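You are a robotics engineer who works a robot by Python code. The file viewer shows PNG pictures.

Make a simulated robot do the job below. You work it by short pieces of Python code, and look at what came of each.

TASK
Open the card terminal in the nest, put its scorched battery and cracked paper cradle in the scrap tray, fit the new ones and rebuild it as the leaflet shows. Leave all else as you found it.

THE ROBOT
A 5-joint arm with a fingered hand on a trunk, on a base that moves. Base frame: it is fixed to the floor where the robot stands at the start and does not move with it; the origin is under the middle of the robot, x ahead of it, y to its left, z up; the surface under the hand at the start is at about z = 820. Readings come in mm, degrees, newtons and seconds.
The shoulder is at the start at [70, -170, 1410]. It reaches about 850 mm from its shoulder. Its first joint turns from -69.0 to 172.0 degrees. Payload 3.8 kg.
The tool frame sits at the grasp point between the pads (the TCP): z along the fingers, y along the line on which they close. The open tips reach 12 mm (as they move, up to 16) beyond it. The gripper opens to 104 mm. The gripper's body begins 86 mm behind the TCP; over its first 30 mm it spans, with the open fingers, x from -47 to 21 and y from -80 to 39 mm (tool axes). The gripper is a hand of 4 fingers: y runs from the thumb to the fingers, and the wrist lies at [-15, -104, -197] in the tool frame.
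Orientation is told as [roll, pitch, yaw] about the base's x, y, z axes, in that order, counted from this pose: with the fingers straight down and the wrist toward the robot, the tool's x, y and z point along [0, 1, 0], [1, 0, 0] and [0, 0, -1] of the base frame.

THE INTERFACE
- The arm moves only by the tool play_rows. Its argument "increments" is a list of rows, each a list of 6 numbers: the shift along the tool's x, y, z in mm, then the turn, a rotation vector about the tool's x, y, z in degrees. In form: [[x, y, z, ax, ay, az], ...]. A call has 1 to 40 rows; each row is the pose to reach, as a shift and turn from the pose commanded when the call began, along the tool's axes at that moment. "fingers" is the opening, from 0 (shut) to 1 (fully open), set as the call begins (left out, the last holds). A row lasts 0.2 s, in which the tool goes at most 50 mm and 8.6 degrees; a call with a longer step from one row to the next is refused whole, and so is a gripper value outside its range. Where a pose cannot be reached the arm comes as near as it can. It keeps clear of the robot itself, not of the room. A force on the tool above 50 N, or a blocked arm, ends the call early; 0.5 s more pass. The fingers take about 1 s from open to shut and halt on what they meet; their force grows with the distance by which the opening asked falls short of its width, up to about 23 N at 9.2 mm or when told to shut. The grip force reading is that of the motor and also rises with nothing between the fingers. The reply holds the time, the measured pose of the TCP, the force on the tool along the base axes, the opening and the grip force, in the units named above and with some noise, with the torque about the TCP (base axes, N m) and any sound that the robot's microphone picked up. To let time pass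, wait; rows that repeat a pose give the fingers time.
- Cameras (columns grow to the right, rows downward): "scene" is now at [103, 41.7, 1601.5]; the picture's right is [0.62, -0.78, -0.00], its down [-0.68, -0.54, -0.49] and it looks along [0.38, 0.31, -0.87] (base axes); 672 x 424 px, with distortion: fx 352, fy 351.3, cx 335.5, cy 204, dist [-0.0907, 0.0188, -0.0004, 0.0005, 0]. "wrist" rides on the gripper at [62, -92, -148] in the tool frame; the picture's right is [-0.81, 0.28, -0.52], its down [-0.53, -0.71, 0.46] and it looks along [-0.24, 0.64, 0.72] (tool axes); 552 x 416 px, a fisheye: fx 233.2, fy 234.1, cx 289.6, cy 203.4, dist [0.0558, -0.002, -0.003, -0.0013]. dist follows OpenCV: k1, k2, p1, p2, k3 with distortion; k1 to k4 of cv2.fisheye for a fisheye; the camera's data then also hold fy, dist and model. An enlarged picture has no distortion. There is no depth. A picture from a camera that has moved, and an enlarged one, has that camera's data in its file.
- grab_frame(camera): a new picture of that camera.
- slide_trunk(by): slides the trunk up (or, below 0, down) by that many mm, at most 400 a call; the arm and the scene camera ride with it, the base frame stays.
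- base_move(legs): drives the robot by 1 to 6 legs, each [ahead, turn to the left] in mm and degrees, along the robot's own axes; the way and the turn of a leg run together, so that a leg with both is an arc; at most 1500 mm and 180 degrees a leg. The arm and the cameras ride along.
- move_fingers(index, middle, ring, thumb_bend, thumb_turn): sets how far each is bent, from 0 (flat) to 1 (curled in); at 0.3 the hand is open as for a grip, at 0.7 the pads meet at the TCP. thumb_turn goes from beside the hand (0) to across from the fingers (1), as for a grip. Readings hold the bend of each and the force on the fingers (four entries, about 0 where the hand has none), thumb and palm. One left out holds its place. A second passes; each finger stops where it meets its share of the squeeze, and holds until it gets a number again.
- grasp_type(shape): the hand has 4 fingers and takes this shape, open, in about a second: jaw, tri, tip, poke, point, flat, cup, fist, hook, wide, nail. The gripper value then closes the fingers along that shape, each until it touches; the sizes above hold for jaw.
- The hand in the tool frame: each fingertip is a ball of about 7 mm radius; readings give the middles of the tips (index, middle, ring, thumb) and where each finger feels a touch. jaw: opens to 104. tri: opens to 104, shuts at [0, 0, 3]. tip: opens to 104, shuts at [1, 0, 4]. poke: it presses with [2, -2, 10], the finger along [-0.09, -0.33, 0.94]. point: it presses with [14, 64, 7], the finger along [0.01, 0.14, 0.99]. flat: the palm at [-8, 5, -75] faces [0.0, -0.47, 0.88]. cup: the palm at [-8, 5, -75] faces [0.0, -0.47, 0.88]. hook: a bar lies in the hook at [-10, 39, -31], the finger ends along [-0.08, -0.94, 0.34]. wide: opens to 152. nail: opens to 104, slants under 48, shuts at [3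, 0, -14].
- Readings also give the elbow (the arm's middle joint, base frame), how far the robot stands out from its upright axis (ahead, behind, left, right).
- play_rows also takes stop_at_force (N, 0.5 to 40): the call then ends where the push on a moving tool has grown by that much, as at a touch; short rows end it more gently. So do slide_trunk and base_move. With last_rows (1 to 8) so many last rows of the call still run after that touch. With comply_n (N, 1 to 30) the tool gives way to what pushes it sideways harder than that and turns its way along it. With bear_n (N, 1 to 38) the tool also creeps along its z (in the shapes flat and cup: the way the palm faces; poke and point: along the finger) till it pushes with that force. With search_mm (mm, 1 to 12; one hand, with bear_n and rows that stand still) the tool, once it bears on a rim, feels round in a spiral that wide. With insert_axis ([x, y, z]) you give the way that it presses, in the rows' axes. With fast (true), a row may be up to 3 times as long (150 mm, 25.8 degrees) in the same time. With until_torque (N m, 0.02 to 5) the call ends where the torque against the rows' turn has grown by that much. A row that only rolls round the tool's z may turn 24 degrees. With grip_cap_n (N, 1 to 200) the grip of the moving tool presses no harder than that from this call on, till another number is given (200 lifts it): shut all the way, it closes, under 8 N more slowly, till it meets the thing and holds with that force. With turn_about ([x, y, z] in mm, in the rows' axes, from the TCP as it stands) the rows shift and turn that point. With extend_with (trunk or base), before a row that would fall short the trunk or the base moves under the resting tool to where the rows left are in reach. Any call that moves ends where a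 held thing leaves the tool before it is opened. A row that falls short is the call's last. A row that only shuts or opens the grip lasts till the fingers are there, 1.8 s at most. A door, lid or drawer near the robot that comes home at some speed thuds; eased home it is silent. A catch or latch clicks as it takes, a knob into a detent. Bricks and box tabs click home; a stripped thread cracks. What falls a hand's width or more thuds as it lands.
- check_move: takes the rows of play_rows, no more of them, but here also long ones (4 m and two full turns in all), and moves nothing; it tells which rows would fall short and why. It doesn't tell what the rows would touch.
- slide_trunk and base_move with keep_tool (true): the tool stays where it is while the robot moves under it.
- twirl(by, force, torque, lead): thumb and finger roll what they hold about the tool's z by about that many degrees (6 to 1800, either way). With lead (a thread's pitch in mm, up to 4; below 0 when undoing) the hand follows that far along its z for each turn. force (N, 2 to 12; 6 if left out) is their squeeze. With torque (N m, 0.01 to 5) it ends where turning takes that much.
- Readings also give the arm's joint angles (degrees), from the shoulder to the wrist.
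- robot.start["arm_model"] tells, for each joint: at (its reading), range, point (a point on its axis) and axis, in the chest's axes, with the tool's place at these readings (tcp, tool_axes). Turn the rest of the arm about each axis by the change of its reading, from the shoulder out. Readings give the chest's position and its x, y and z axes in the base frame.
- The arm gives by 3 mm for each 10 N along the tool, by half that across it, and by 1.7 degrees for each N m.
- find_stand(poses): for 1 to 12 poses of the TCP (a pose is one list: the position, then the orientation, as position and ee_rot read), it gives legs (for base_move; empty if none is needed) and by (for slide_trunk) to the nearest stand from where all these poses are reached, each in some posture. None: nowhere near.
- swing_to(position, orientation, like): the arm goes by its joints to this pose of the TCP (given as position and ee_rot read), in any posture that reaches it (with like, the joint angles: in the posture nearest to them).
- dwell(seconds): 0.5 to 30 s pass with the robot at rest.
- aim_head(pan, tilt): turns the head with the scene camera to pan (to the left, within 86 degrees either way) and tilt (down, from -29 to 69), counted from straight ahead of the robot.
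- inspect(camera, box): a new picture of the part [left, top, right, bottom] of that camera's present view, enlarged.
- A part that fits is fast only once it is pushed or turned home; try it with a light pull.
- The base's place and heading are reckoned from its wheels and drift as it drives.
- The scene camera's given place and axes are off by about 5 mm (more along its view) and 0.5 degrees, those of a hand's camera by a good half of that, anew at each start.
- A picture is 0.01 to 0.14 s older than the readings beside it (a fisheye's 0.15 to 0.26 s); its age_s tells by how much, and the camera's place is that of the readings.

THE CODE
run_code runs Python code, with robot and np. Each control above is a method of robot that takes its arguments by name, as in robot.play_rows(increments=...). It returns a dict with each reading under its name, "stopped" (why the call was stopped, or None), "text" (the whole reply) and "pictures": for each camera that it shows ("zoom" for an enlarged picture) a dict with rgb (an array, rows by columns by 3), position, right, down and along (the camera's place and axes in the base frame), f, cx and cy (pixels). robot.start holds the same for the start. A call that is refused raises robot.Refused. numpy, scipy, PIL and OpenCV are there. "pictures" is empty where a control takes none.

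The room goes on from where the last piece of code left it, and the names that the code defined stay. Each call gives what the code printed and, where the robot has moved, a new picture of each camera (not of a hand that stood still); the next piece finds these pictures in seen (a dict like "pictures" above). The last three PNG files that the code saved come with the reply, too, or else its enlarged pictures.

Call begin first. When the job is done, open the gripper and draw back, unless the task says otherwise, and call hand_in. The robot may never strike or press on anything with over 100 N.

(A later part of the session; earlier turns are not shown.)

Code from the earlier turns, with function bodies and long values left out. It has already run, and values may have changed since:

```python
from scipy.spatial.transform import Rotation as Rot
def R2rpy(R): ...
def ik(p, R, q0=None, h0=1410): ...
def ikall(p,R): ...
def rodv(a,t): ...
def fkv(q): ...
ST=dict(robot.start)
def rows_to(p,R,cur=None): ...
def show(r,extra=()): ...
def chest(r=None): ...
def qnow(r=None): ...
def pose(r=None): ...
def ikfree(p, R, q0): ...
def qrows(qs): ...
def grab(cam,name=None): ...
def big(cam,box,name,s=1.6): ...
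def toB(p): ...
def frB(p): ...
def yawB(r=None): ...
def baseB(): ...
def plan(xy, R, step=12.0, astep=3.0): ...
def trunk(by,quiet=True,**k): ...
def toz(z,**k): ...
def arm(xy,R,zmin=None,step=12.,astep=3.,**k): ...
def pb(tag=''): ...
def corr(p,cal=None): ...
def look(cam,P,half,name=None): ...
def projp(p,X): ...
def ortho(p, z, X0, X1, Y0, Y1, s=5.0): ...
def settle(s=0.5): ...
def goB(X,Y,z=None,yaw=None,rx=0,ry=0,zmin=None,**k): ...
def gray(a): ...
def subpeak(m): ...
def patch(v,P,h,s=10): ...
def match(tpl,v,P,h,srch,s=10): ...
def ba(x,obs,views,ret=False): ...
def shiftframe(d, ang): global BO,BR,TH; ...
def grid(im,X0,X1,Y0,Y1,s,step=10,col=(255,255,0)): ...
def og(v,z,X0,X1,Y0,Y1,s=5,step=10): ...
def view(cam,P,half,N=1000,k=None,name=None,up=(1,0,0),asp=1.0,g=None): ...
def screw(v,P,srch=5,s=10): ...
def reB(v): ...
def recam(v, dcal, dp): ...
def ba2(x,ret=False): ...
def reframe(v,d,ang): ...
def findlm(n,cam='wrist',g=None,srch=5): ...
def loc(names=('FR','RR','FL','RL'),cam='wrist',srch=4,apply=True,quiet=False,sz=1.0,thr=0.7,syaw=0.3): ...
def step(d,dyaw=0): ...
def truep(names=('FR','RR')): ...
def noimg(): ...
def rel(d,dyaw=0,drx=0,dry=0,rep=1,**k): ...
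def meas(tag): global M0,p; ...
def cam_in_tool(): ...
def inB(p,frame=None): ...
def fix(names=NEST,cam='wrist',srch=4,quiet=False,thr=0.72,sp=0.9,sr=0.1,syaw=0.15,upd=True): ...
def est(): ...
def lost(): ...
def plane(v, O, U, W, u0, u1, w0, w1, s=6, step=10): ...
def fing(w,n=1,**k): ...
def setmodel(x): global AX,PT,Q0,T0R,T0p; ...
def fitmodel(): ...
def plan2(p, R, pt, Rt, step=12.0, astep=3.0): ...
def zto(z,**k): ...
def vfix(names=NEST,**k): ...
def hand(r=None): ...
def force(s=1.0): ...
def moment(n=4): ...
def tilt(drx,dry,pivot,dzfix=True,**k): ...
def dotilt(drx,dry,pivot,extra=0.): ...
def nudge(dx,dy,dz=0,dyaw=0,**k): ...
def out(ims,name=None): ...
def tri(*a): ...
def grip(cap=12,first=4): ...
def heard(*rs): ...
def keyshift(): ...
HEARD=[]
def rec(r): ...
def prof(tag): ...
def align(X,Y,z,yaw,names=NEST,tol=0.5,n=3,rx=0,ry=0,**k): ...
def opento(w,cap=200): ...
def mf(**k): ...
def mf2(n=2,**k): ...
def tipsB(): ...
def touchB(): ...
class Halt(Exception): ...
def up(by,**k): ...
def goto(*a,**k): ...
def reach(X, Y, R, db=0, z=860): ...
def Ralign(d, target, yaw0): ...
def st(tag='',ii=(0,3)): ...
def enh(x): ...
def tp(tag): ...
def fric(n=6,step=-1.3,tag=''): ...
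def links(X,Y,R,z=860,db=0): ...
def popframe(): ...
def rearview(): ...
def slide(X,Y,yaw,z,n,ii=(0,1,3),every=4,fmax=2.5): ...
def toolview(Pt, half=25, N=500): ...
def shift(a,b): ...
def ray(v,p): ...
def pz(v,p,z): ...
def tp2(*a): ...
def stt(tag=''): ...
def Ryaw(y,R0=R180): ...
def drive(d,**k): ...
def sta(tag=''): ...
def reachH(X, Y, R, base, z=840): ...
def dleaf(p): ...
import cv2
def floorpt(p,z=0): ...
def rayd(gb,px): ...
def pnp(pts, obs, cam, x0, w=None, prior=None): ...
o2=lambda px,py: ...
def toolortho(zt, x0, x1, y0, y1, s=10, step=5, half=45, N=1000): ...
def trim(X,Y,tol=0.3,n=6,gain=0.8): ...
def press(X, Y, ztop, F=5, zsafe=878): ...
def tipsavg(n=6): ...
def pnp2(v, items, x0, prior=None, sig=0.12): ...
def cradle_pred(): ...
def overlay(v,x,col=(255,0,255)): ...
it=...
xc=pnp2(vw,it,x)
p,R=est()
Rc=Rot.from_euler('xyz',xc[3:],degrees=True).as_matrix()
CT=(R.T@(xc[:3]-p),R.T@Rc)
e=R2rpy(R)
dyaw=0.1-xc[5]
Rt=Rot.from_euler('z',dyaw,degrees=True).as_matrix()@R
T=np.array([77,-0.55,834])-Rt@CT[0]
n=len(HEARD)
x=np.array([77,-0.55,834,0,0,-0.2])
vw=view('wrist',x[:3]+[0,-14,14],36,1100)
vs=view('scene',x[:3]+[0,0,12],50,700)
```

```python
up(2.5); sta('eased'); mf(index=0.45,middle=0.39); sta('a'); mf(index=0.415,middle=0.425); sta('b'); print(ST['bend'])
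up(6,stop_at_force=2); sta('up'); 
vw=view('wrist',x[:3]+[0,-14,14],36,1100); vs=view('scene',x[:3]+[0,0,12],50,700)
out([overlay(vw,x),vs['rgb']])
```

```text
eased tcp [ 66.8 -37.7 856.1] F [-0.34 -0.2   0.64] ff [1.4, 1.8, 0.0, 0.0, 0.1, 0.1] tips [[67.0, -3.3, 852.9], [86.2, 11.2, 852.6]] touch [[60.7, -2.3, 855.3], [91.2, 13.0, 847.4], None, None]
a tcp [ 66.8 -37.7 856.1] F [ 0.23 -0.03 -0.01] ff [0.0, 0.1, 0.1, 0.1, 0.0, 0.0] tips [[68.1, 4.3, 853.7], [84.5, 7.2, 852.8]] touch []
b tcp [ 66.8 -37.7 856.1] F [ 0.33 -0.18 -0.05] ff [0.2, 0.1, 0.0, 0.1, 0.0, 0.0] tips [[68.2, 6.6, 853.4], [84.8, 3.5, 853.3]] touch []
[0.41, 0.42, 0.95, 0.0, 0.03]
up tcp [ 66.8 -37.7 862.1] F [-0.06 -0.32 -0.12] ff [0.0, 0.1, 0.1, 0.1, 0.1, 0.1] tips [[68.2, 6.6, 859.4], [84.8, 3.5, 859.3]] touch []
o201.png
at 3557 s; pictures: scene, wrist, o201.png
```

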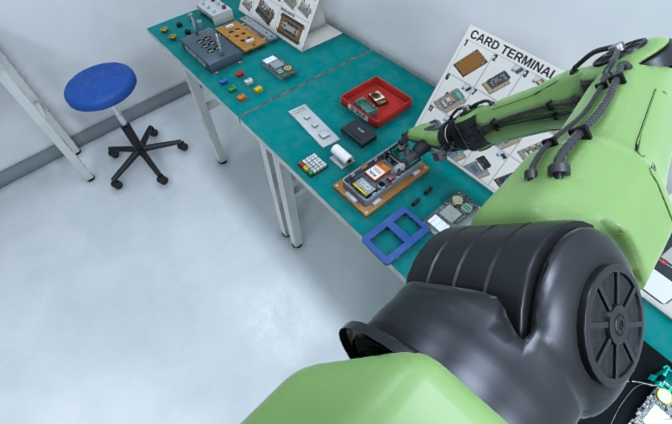

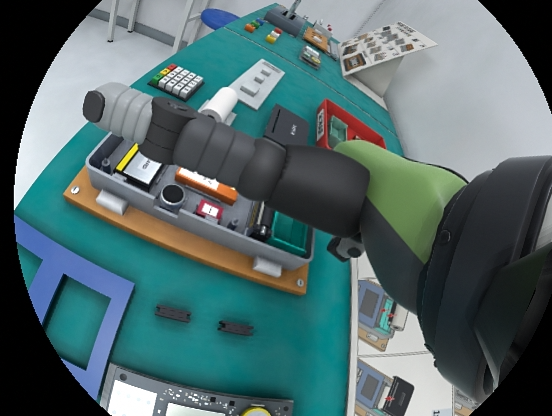

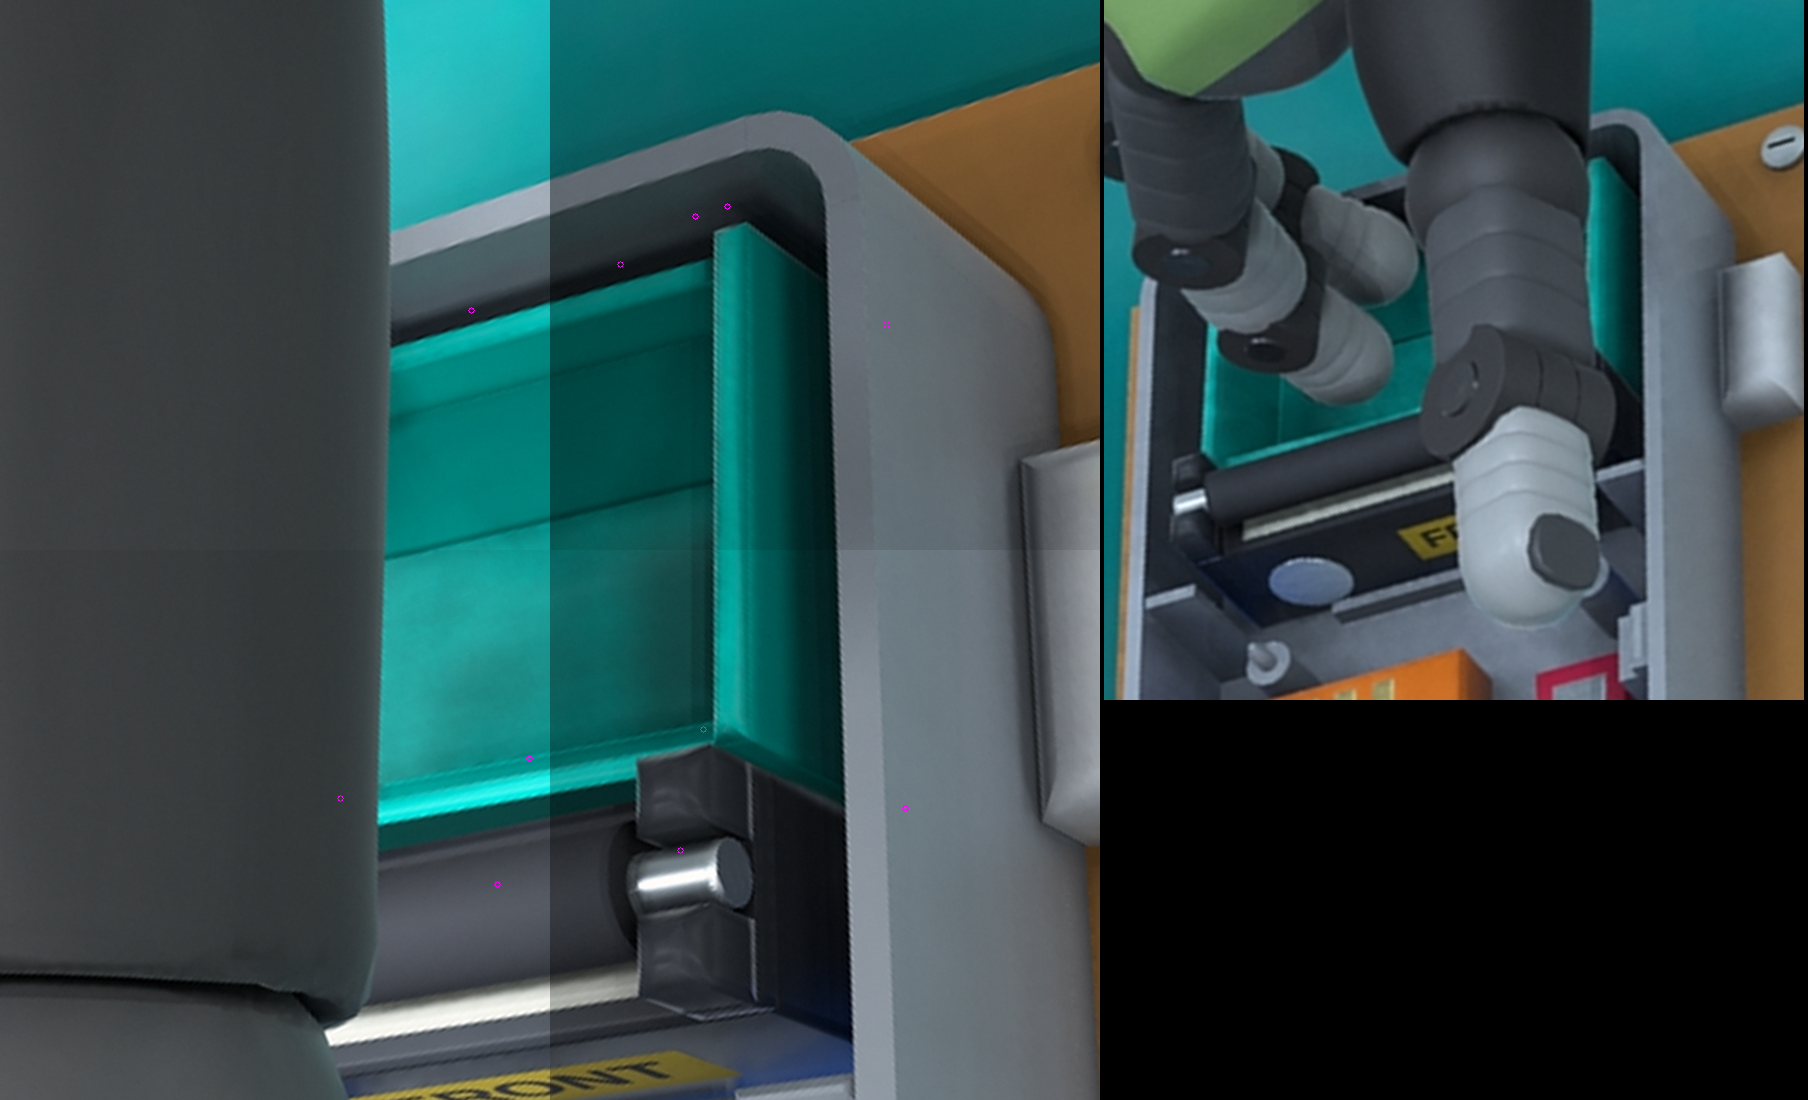

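```python
zto(900); rec(robot.grasp_type(shape='poke')); settle(1); print(ST['fingertips']); rec(robot.grasp_type(shape='poke')); print(ST['fingertips'])
goto(95,45,895,90); vfix(); vfix()
vw=view('wrist',[76,0,845],48,1100); vs=view('scene',[76,0,845],50,700)
out([og(vw,854.5,35,100,-45,45,11,5),vs['rgb']])
```

```text
[[1.9, -0.7, 3.2], [-7.8, -3.3, -47.0], [-25.5, -7.1, -55.3], [6.9, -3.9, -40.1]]
[[1.9, -0.7, 3.2], [-7.8, -3.3, -47.0], [-25.5, -7.1, -55.3], [6.0, -3.0, -40.6]]
fix ['FR', 'RR'] err 0.01 d [ 0.2   0.78 -0.31  0.03 -0.02  0.01] TCP [ 95.19  44.85 893.69] rpy [ 0.05  0.57 89.8 ]
fix ['FR', 'RR'] err 0.00 d [ 0.1   0.74 -0.21  0.03 -0.01 -0.01] TCP [ 95.1   44.88 893.74] rpy [ 0.05  0.58 89.81]
o202.png
at 3566 s; pictures: scene, wrist, o202.png
```

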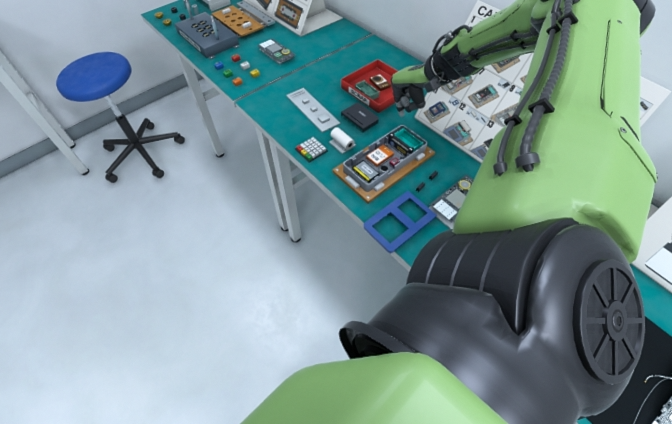

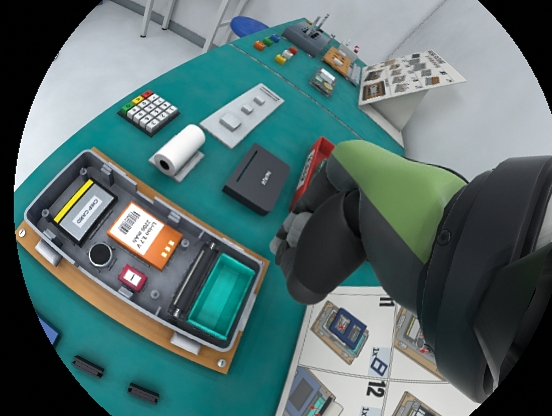

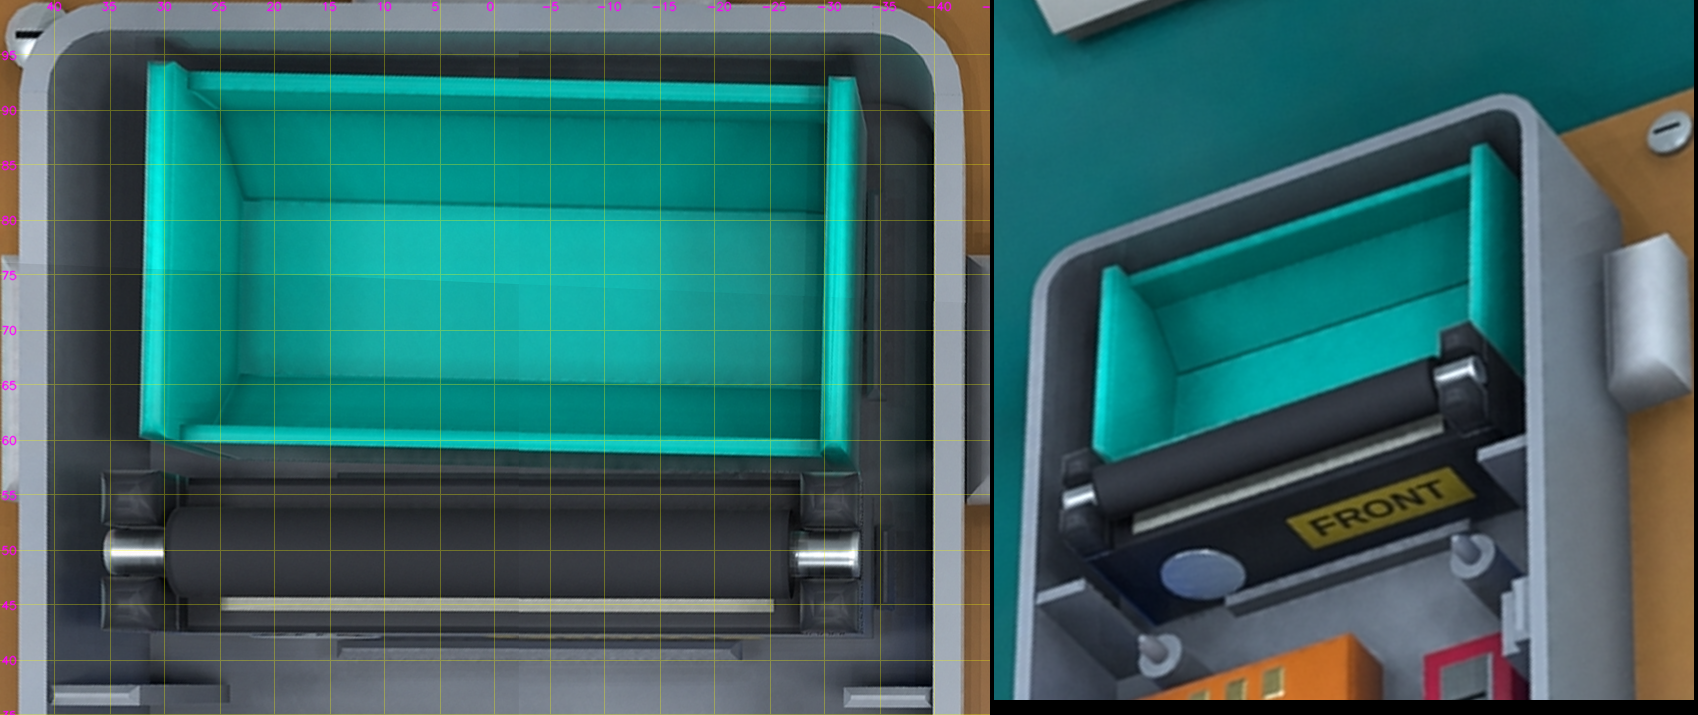

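```python
def press(X,Y,ztop,F=5,zsafe=878):
    # X,Y: the point to be pressed, at yaw 90
    if est()[0][2]<zsafe: zto(zsafe)
    t=ST['fingertips'][0]; dx,dy=t[0]+0.5,-t[1]+0.5
    goto(X+dx,Y+dy,max(zsafe,ztop+20),90); vfix(quiet=True); trim(X+dx,Y+dy,tol=0.7)
    n=len(HEARD); r=zto(ztop+14,stop_at_force=3)
    if r['stopped']: sta('early'); return
    r=up(-9,stop_at_force=F); f=force(0.6); print('pressed at z',(est()[0][2]-10).round(1),'F',f,'touch',touchB(),'heard',HEARD[n:]); 
    return HEARD[n:]
h=press(76.8,-0.5,836); noimg()
```

```text
trim [ 79.14   1.2  877.46] [ 0.18 -0.1  90.11] steps 1
   >> 3573.3 heard: snap
t 3573.3 pos [614.9, 193.3, 845.4] rot [0.2, 0.0, 97.3] F [-0.4, -0.2, 3.6] w 0.0 h 1239.7 q [-53.3, 98.5, 74.7, 13.1, 101.8] stop the force on the tool changed by as much as was asked; the commanded pose is now the measured one
   !! heard: snap
pressed at z 834.9 F [-0.35 -0.62  3.53] touch [array([ 73.7,   3.9, 834.2]), None, None, None] heard [(3573.3, 'heard: snap')]
at 3574 s; pictures: scene, wrist, a.png
```

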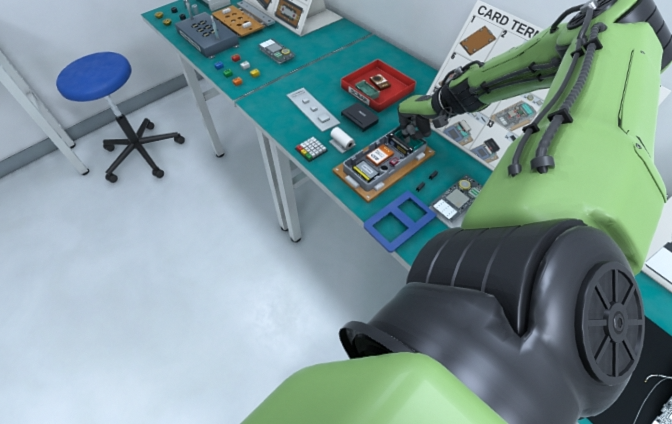

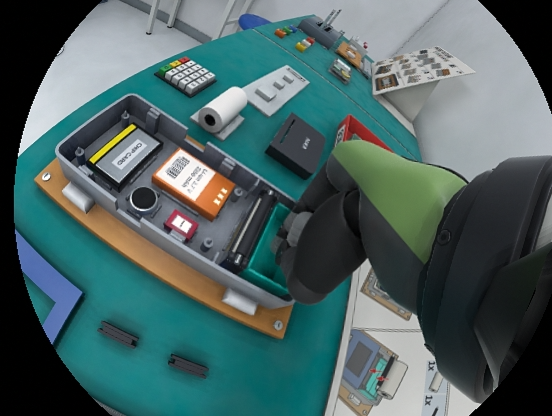

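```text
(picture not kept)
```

```python
zto(890); rec(robot.grasp_type(shape='tip')); opento(24); print(ST['fingertips'])
goto(7,-60,885,90); vfix(); goto(7,-104,860,90); vfix(); vfix(); p,R=est()
vw=view('wrist',[7,-104,826],22,900); vs=view('scene',[30,-104,826],50,700)
out([vw['rgb'],og(vw,830.3,-12,26,-116,-92,20,2),vs['rgb']])
```

```text
[[0.0, 18.0, 4.8], [-7.8, -3.3, -47.0], [-25.5, -7.1, -55.3], [0.4, -19.5, 2.5]]
fix ['FR', 'RR'] err 0.01 d [ 0.77  0.11  0.78  0.02 -0.05 -0.03] TCP [  6.81 -59.44 885.78] rpy [ 0.06 -0.07 90.03]
fix ['FR'] err 0.00 d [ 0.32 -0.18 -0.25 -0.01 -0.01 -0.02] TCP [   7.8  -104.12  859.28] rpy [-0.19  0.17 90.11]
fix ['FR'] err 0.00 d [ 0.31 -0.14 -0.21 -0.01 -0.01 -0.02] TCP [   7.78 -104.13  859.22] rpy [-0.2   0.18 90.11]
o203.png
at 3586 s; pictures: scene, wrist
```

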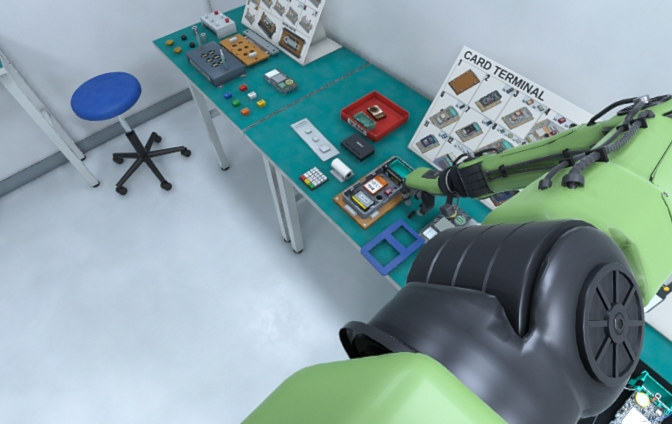

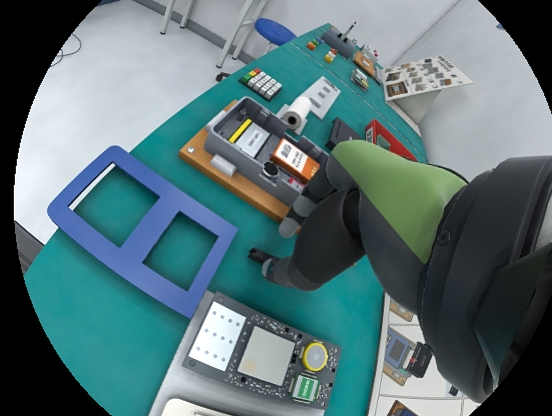

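```python
opento(64); vfix(); p,R=est()
vw=view('wrist',[7,-104,826],22,800)
out([vw['rgb'],og(vw,830.3,-12,26,-116,-92,20,2)])
```

```text
fix ['FR'] err 0.00 d [ 0.4  -0.11 -0.22 -0.01 -0.02 -0.03] TCP [   7.79 -104.03  859.14] rpy [-0.2   0.18 90.1 ]
o204.png
at 3588 s; pictures: scene, wrist, o204.png
```

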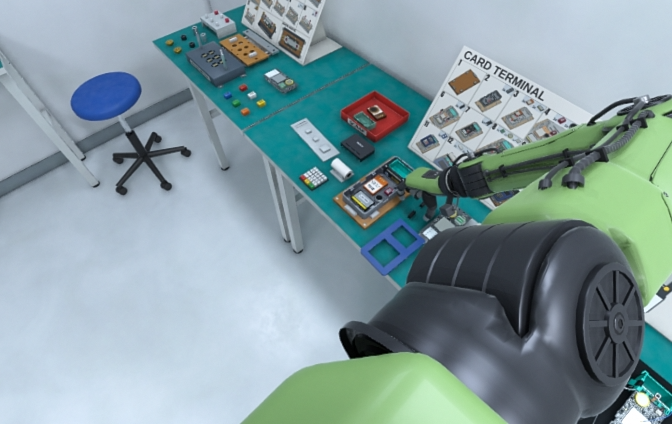

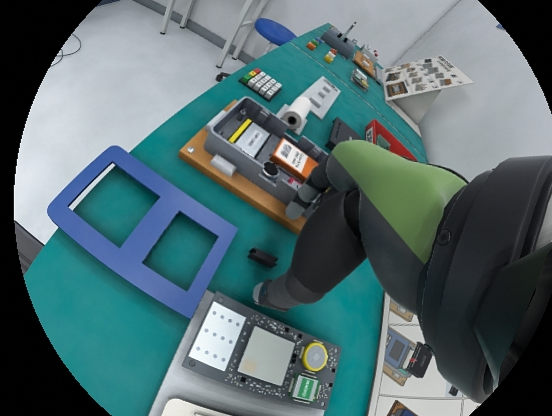

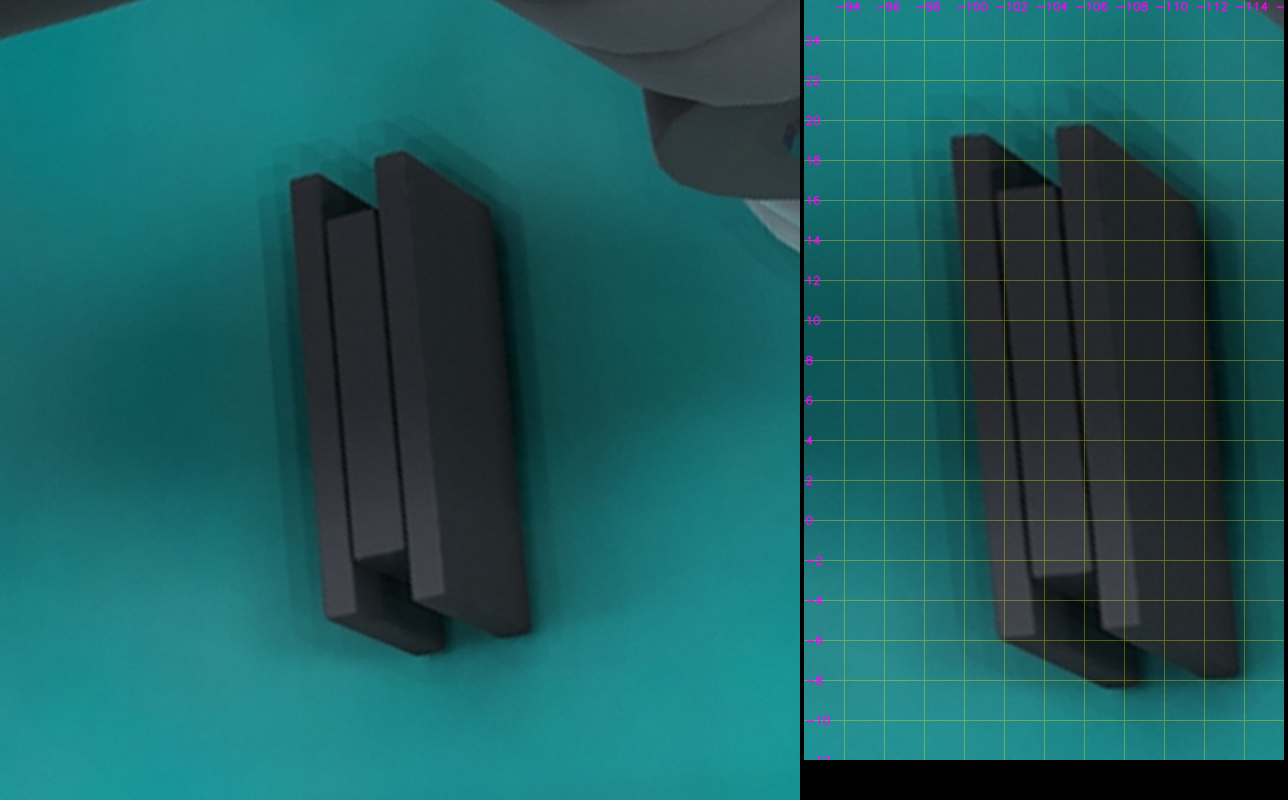

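```python
opento(14); print(ST['fingertips']); nudge(-0.3,-0.4,0,5.25); zto(846); vfix(); trim(7.5,-104.4,tol=0.4)
zto(838,stop_at_force=2); up(-8,stop_at_force=1.5); vfix(); stt('table')
vw=view('wrist',[7,-104,826],22,800); vt=toolortho(0,-15,15,-15,15,half=25,N=800)
out([vw['rgb'],og(vt,830.3-est()[0][2],-16,16,-16,16,20,2)])
```

```text
[[0.8, 14.1, 3.4], [-8.5, -3.3, -46.9], [-24.8, -7.0, -55.8], [0.6, -14.7, 3.4]]
fix ['FR', 'RR'] err 0.01 d [ 0.6   0.71 -0.12  0.02 -0.   -0.07] TCP [   7.6  -105.09  846.46] rpy [-0.21  0.25 94.98]
trim [   7.84 -104.34  846.53] [-0.19 -0.03 95.  ] steps 2
t 3597.3 pos [558.0, 78.1, 832.6] rot [-0.1, 0.4, 102.3] F [-0.3, 1.5, 2.2] w 15.2 h 1323.5 q [-53.3, 79.1, 89.2, 1.3, 78.1] stop the force on the tool changed by as much as was asked; the commanded pose is now the measured one
fix ['FR'] err 0.01 d [ 0.62  0.37  0.12  0.02 -0.02 -0.06] TCP [   7.7  -104.45  833.52] rpy [-0.2   0.15 95.01]
table w 15.2 tcp [   7.7 -104.4  833.5] F [-0.36 -0.07  1.65] ff [0.9, 0.0] tips [[5.6, -92.2, 829.3], [9.1, -119.4, 830.8]] touch [[3.1, -88.3, 821.6], None, None, None]
o205.png
at 3598 s; pictures: scene, wrist, o205.png
```

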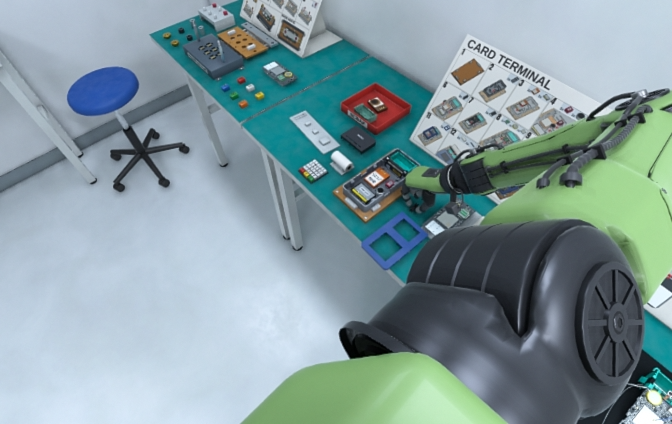

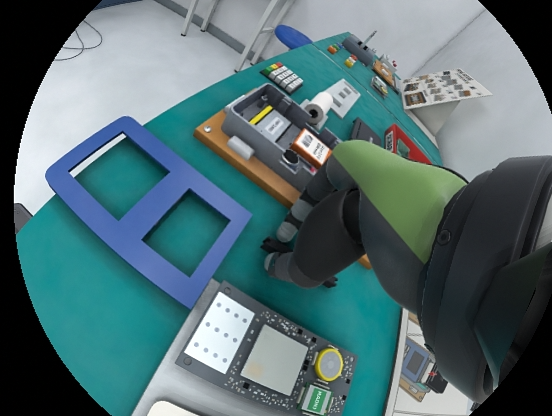

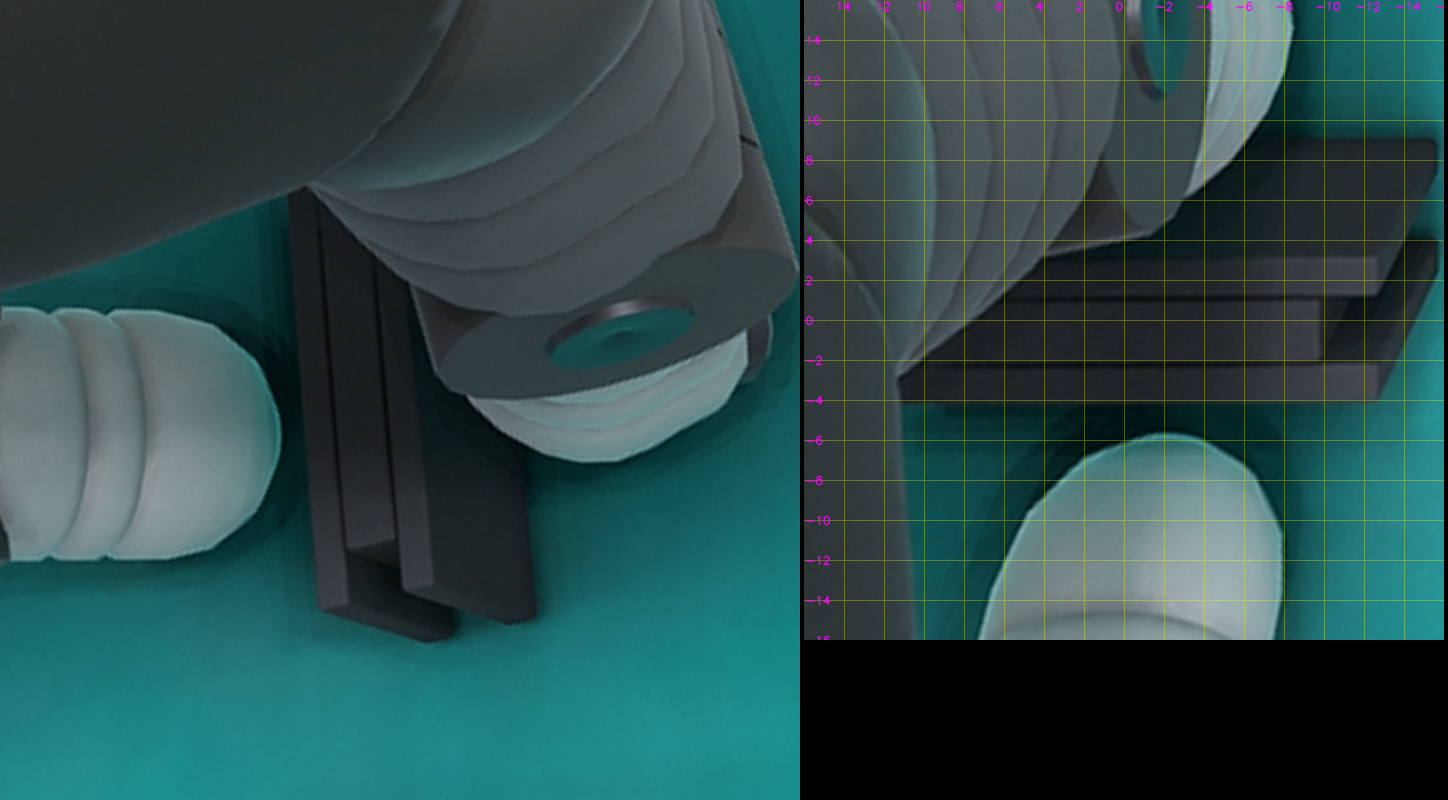

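```python
up(0.2); grip(3,3); stt('grip'); up(5); vfix(); stt('lift')
vw=view('wrist',[7,-104,830],22,800); vt=toolortho(0,-15,15,-15,15,half=25,N=800)
out([vw['rgb'],og(vt,-3.4,-16,16,-16,16,20,2)])
```

```text
w 0.0 ff 2.9 [6.9, 0.0, 0.0, 0.0, 3.7, 0.0] tips [[1.2, 6.6, 5.4], [-8.7, -3.3, -51.5], [-24.5, -6.4, -59.6], [0.4, -11.3, 3.0]] F [0.1, 1.2, 3.5] M [0.04, 0.0, 0.02]
touch [[1.4, 6.3, 7.8], None, None, [0.5, -5.8, 3.4]] F [-0.07  0.73  3.  ]
grip w 0.0 tcp [   7.7 -104.4  833.7] F [-0.05  0.76  3.29] ff [5.7, 3.5] tips [[5.9, -98.0, 828.3], [8.3, -115.7, 830.8]] touch [[4.4, -99.0, 826.0], None, None, [7.1, -109.4, 830.1]]
fix ['FR'] err 0.01 d [ 0.22 -0.48 -0.56 -0.03 -0.01 -0.  ] TCP [   7.27 -104.86  838.83] rpy [-0.28  0.08 94.93]
lift w 0.0 tcp [   7.3 -104.9  838.8] F [-0.26  0.17  0.39] ff [3.7, 3.8] tips [[5.5, -98.4, 833.4], [7.3, -116.7, 835.9]] touch [[6.5, -102.8, 835.2], None, None, [7.0, -110.2, 834.9]]
o206.png
at 3604 s; pictures: scene, wrist, o206.png
```

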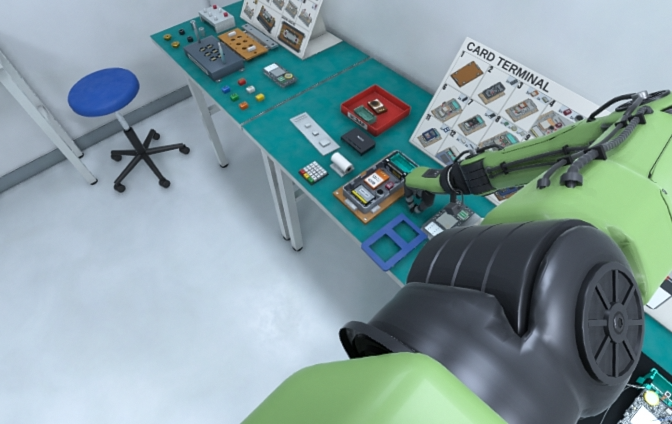

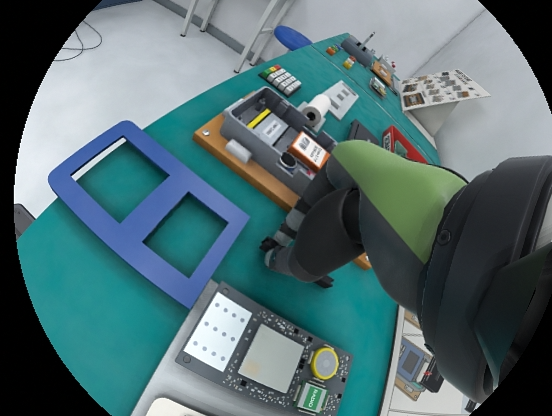

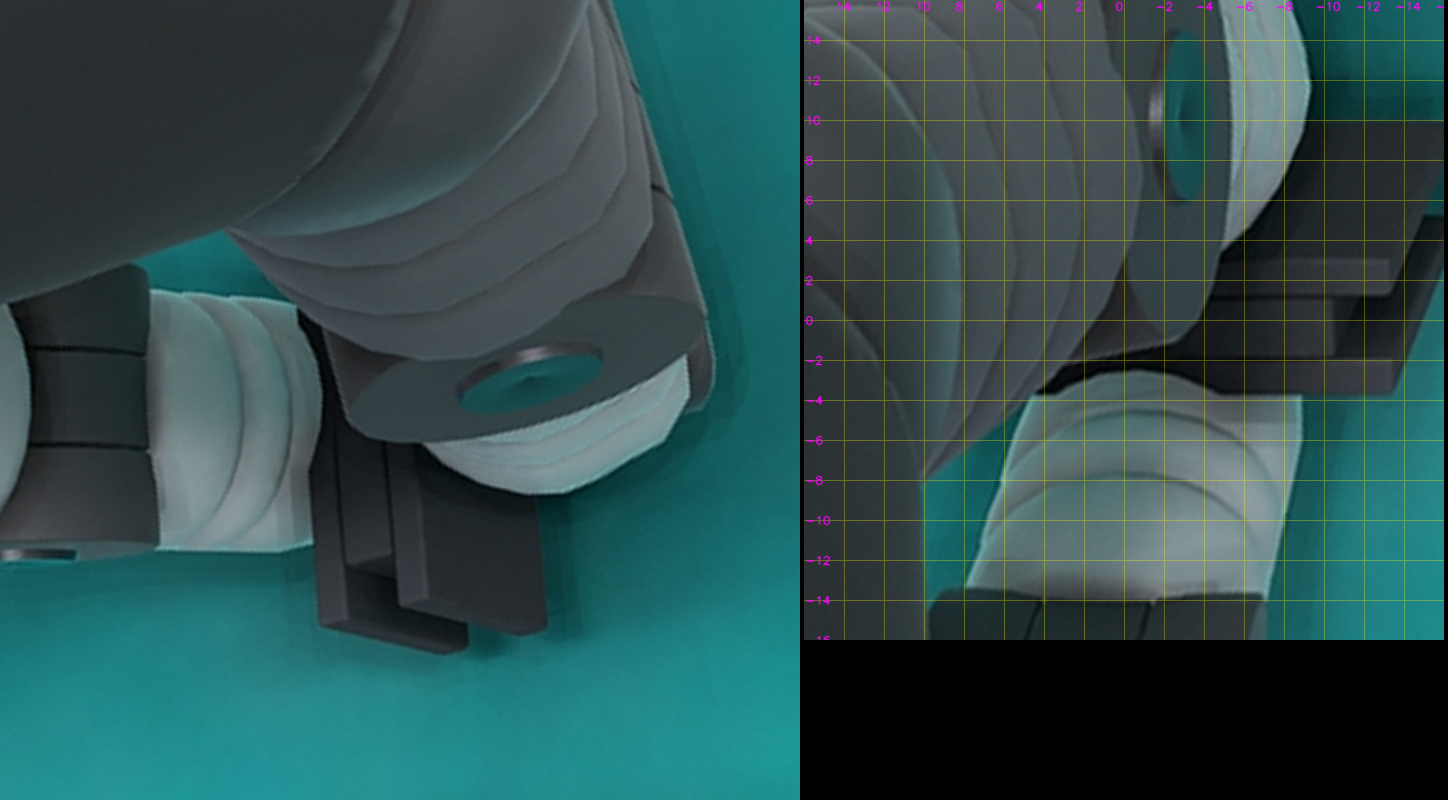

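```python
def gain(im,g=0.55): return (255*np.clip(im/255.*1.6,0,1)**g).astype(np.uint8)
zto(880); goto(-24,-41,878,90,step=8); vfix(); vfix(); stt('over'); p,R=est()
vw=view('wrist',p+[-6,0,-8],14,900); vn=view('wrist',[-24.5,-40.5,853],20,900)
out([gain(vw['rgb']),vn['rgb']])
```

```text
fix ['FR', 'RR', 'FL'] err 0.02 d [-0.31  0.96  1.54  0.05 -0.05  0.1 ] TCP [-24.41 -39.75 877.8 ] rpy [ 0.26 -0.01 90.24]
fix ['FR', 'RR', 'FL'] err 0.02 d [ 0.05  0.76  1.42  0.06 -0.04  0.12] TCP [-24.09 -39.84 877.75] rpy [ 0.28 -0.03 90.25]
over w 1.8 tcp [-24.1 -39.8 877.7] F [-0.04  0.01  0.01] ff [3.7, 3.6] tips [[-25.3, -33.2, 872.4], [-25.3, -51.3, 875.1]] touch [[-24.2, -37.6, 873.9], None, None, [-24.3, -44.2, 874.5]]
o207.png
at 3610 s; pictures: scene, wrist, o207.png
```

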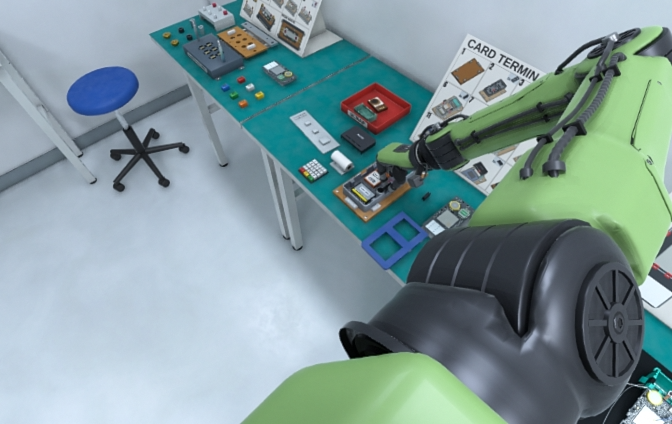

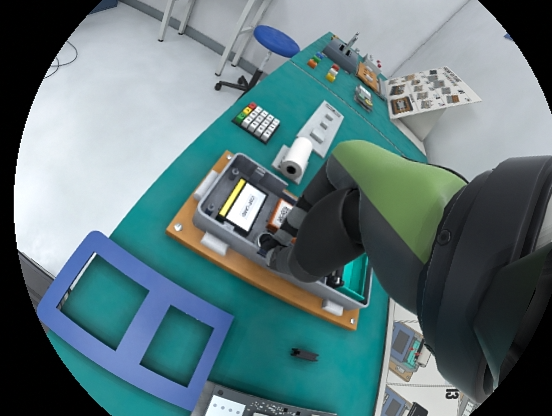

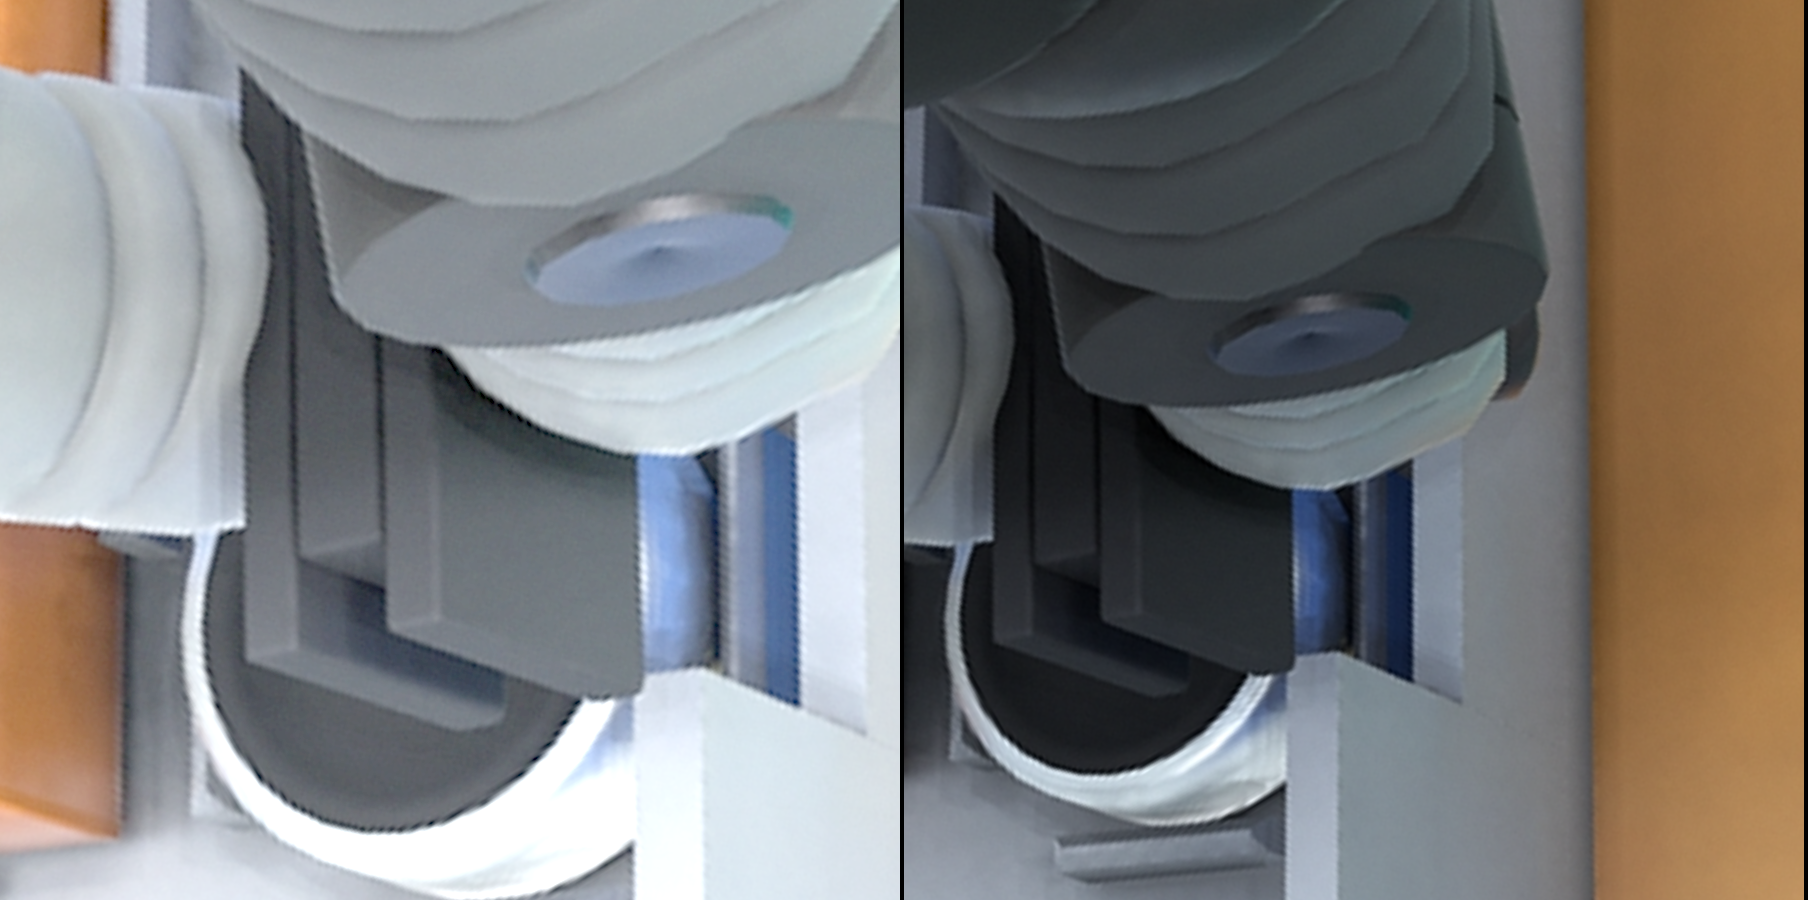

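```python
L2,H=12.55,10.65
def keyitems(tl,tlr,trl,tr,brl,br,bl,blr,edges):
    it=[((-L2,3.5,H),tl),((-L2,1.65,H),tlr),((-L2,-1.65,H),trl),((-L2,-3.5,H),tr),((-L2,-1.65,0),brl),((-L2,-3.5,0),br),((-L2,3.5,0),bl),((-L2,1.65,0),blr)]
    return [i for i in it if i[1] is not None]+edges
it=keyitems((246,660),(298,650),(388,630),(441,619),(595,699),(643,691),(458,730),(505,721),[((None,3.5,H),(240,70)),((None,3.5,H),(244,450)),((None,-3.5,0),(637,460)),((None,1.65,H),(291,130)),((None,-1.65,H),(384,345))])
xk=pnp2(vw,it,[-24.5,-40,864,0,0,0],prior=[5,5,0.5,10,10,10],sig=0.06); print(p,R2rpy(R))
print('notch inner',pz(vn,(383,657),857.6),'outer',pz(vn,(434,651),857.6),'far inner',pz(vn,(382,895),857.6),'far outer',pz(vn,(436,895),857.6),'bottom',pz(vn,(559,703),846.5))
```

```text
pose [-25.22 -40.54 865.39  -5.78   1.34   2.43] sd [0.12 0.25 0.42 0.26 0.24 0.21] res [0.15 0.05 0.01 0.1  0.1  0.04 0.02 0.06 0.06 0.12 0.11 0.02 0.08]
[-24.09 -39.84 877.75] [ 0.28 -0.03 90.25]
notch inner [-34.83 -39.68 857.6 ] outer [-34.84 -42.17 857.6 ] far inner [-45.2  -39.68 857.6 ] far outer [-45.41 -42.27 857.6 ] bottom [-34.96 -42.63 846.5 ]
at 3610 s; pictures: none, as the robot has not moved
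```

```python
xk=pnp2(vw,it,[-24.5,-40,865.6,0,0,0],prior=[5,5,0.4,10,10,10],sig=0.06)
def intool(x):
    p,R=est(); return (R.T@(x[:3]-p),R.T@Rot.from_euler('xyz',x[3:],degrees=True).as_matrix())
def pred(KT):
    p,R=est(); return np.r_[p+R@KT[0],Rot.from_matrix(R@KT[1]).as_euler('xyz',degrees=True)]
def handfor(KT,x):
    Rt=Rot.from_euler('xyz',x[3:],degrees=True).as_matrix()@KT[1].T; return np.array(x[:3])-Rt@KT[0],R2rpy(Rt)
KT=intool(xk); T,e=handfor(KT,[-24.8,-40.93,857.6,0,0,0.2]); print(KT[0],T,e)
goto(T[0],T[1],T[2]+7,e[2],e[0],e[1],step=6,astep=1.5); vfix(); print(pred(KT).round(2)); trim(T[0],T[1],tol=0.3); zto(T[2]+2.0); vfix(); xk=pred(KT); print(xk.round(2)); stt('above')
def keyover(v,x,im=None):
    Rm=Rot.from_euler('xyz',x[3:],degrees=True).as_matrix(); im=gain(v['rgb']) if im is None else im
    for m in [(-L2,y,z) for y in (3.5,1.65,-1.65,-3.5) for z in (0,H)]:
        u=projp(v,x[:3]+Rm@np.array(m)).ravel(); cv2.circle(im,(int(round(u[0])),int(round(u[1]))),3,(255,0,255),1)
    return im
vw=view('wrist',xk[:3]+[-8,0,3],14,900); out([keyover(vw,xk)])
```

```text
pose [-25.44 -41.05 866.26  -5.62   1.24   2.32] sd [0.1  0.21 0.35 0.25 0.24 0.21] res [0.13 0.04 0.01 0.08 0.1  0.02 0.01 0.06 0.05 0.09 0.08 0.02 0.07]
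[ 1.3 -1.2 11.5] [-23.65 -40.91 869.18] [-0.76 -5.68 88.12]
fix ['FR', 'RR', 'FL'] err 0.01 d [ 0.23  0.18 -0.59 -0.02 -0.   -0.02] TCP [-23.6  -39.92 876.58] rpy [-1.09 -5.56 88.07]
[-24.69 -39.97 865.    -0.14  -0.32   0.12]
trim [-23.92 -40.72 877.28] [-1.11 -5.51 88.04] steps 4
fix ['FR', 'RR', 'FL'] err 0.03 d [ 0.14  0.62 -0.25  0.06  0.09 -0.03] TCP [-23.6  -40.68 871.46] rpy [-1.14 -5.56 88.05]
[-24.67 -40.72 859.88  -0.13  -0.37   0.09]
above w 1.8 tcp [-23.6 -40.7 871.5] F [-0.29  0.42  0.17] ff [3.6, 3.7] tips [[-24.4, -33.5, 866.7], [-25.1, -51.8, 867.7]] touch [[-24.2, -38.7, 867.2], None, None, [-24.8, -44.8, 868.2]]
o208.png
at 3620 s; pictures: scene, wrist, o208.png
```

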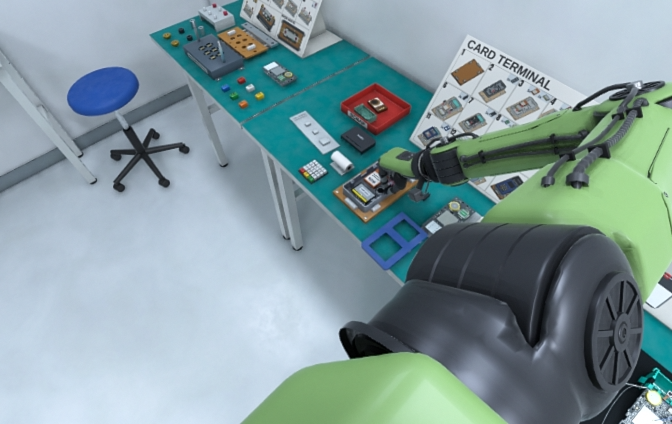

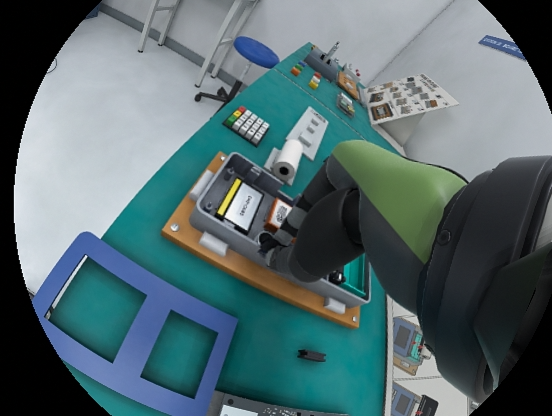

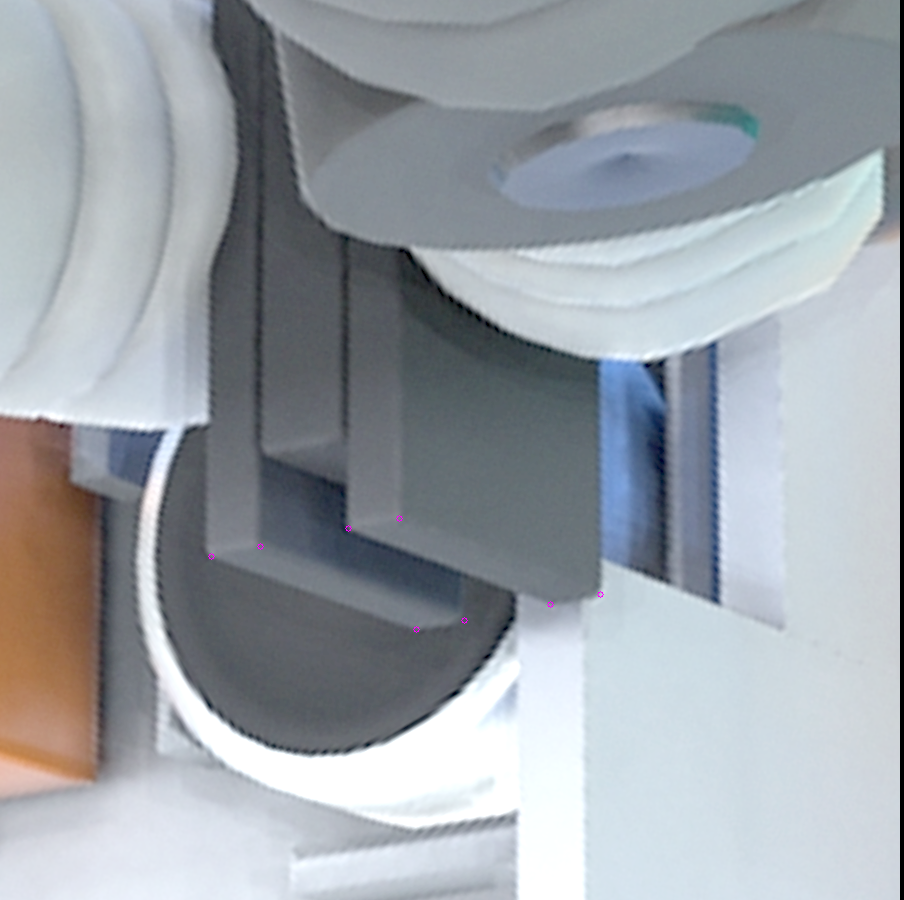

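```python
def keyview(N=450,half=10):
    x=pred(KT); return view('wrist',x[:3]+[-11,0,4],half,N),x
ims=[]
for i in range(4):
    up(-0.9,stop_at_force=2); vfix(quiet=True); v,xk=keyview(); print(xk.round(2),force(0.6)); ims.append(keyover(v,xk))
out(ims)
```

```text
[-25.5  -40.53 858.42  -0.22  -0.34   0.08] [-0.04 -0.1  -0.29]
[-25.2  -40.52 858.16  -0.17  -0.32   0.09] [-0.29 -0.01  0.02]
[-25.04 -40.52 856.86  -0.09  -0.4    0.06] [ 0.11 -0.14 -0.25]
[-24.72 -40.46 855.73  -0.17  -0.31   0.11] [-0.23 -0.36 -0.01]
o209.png
at 3626 s; pictures: scene, wrist, o209.png
```

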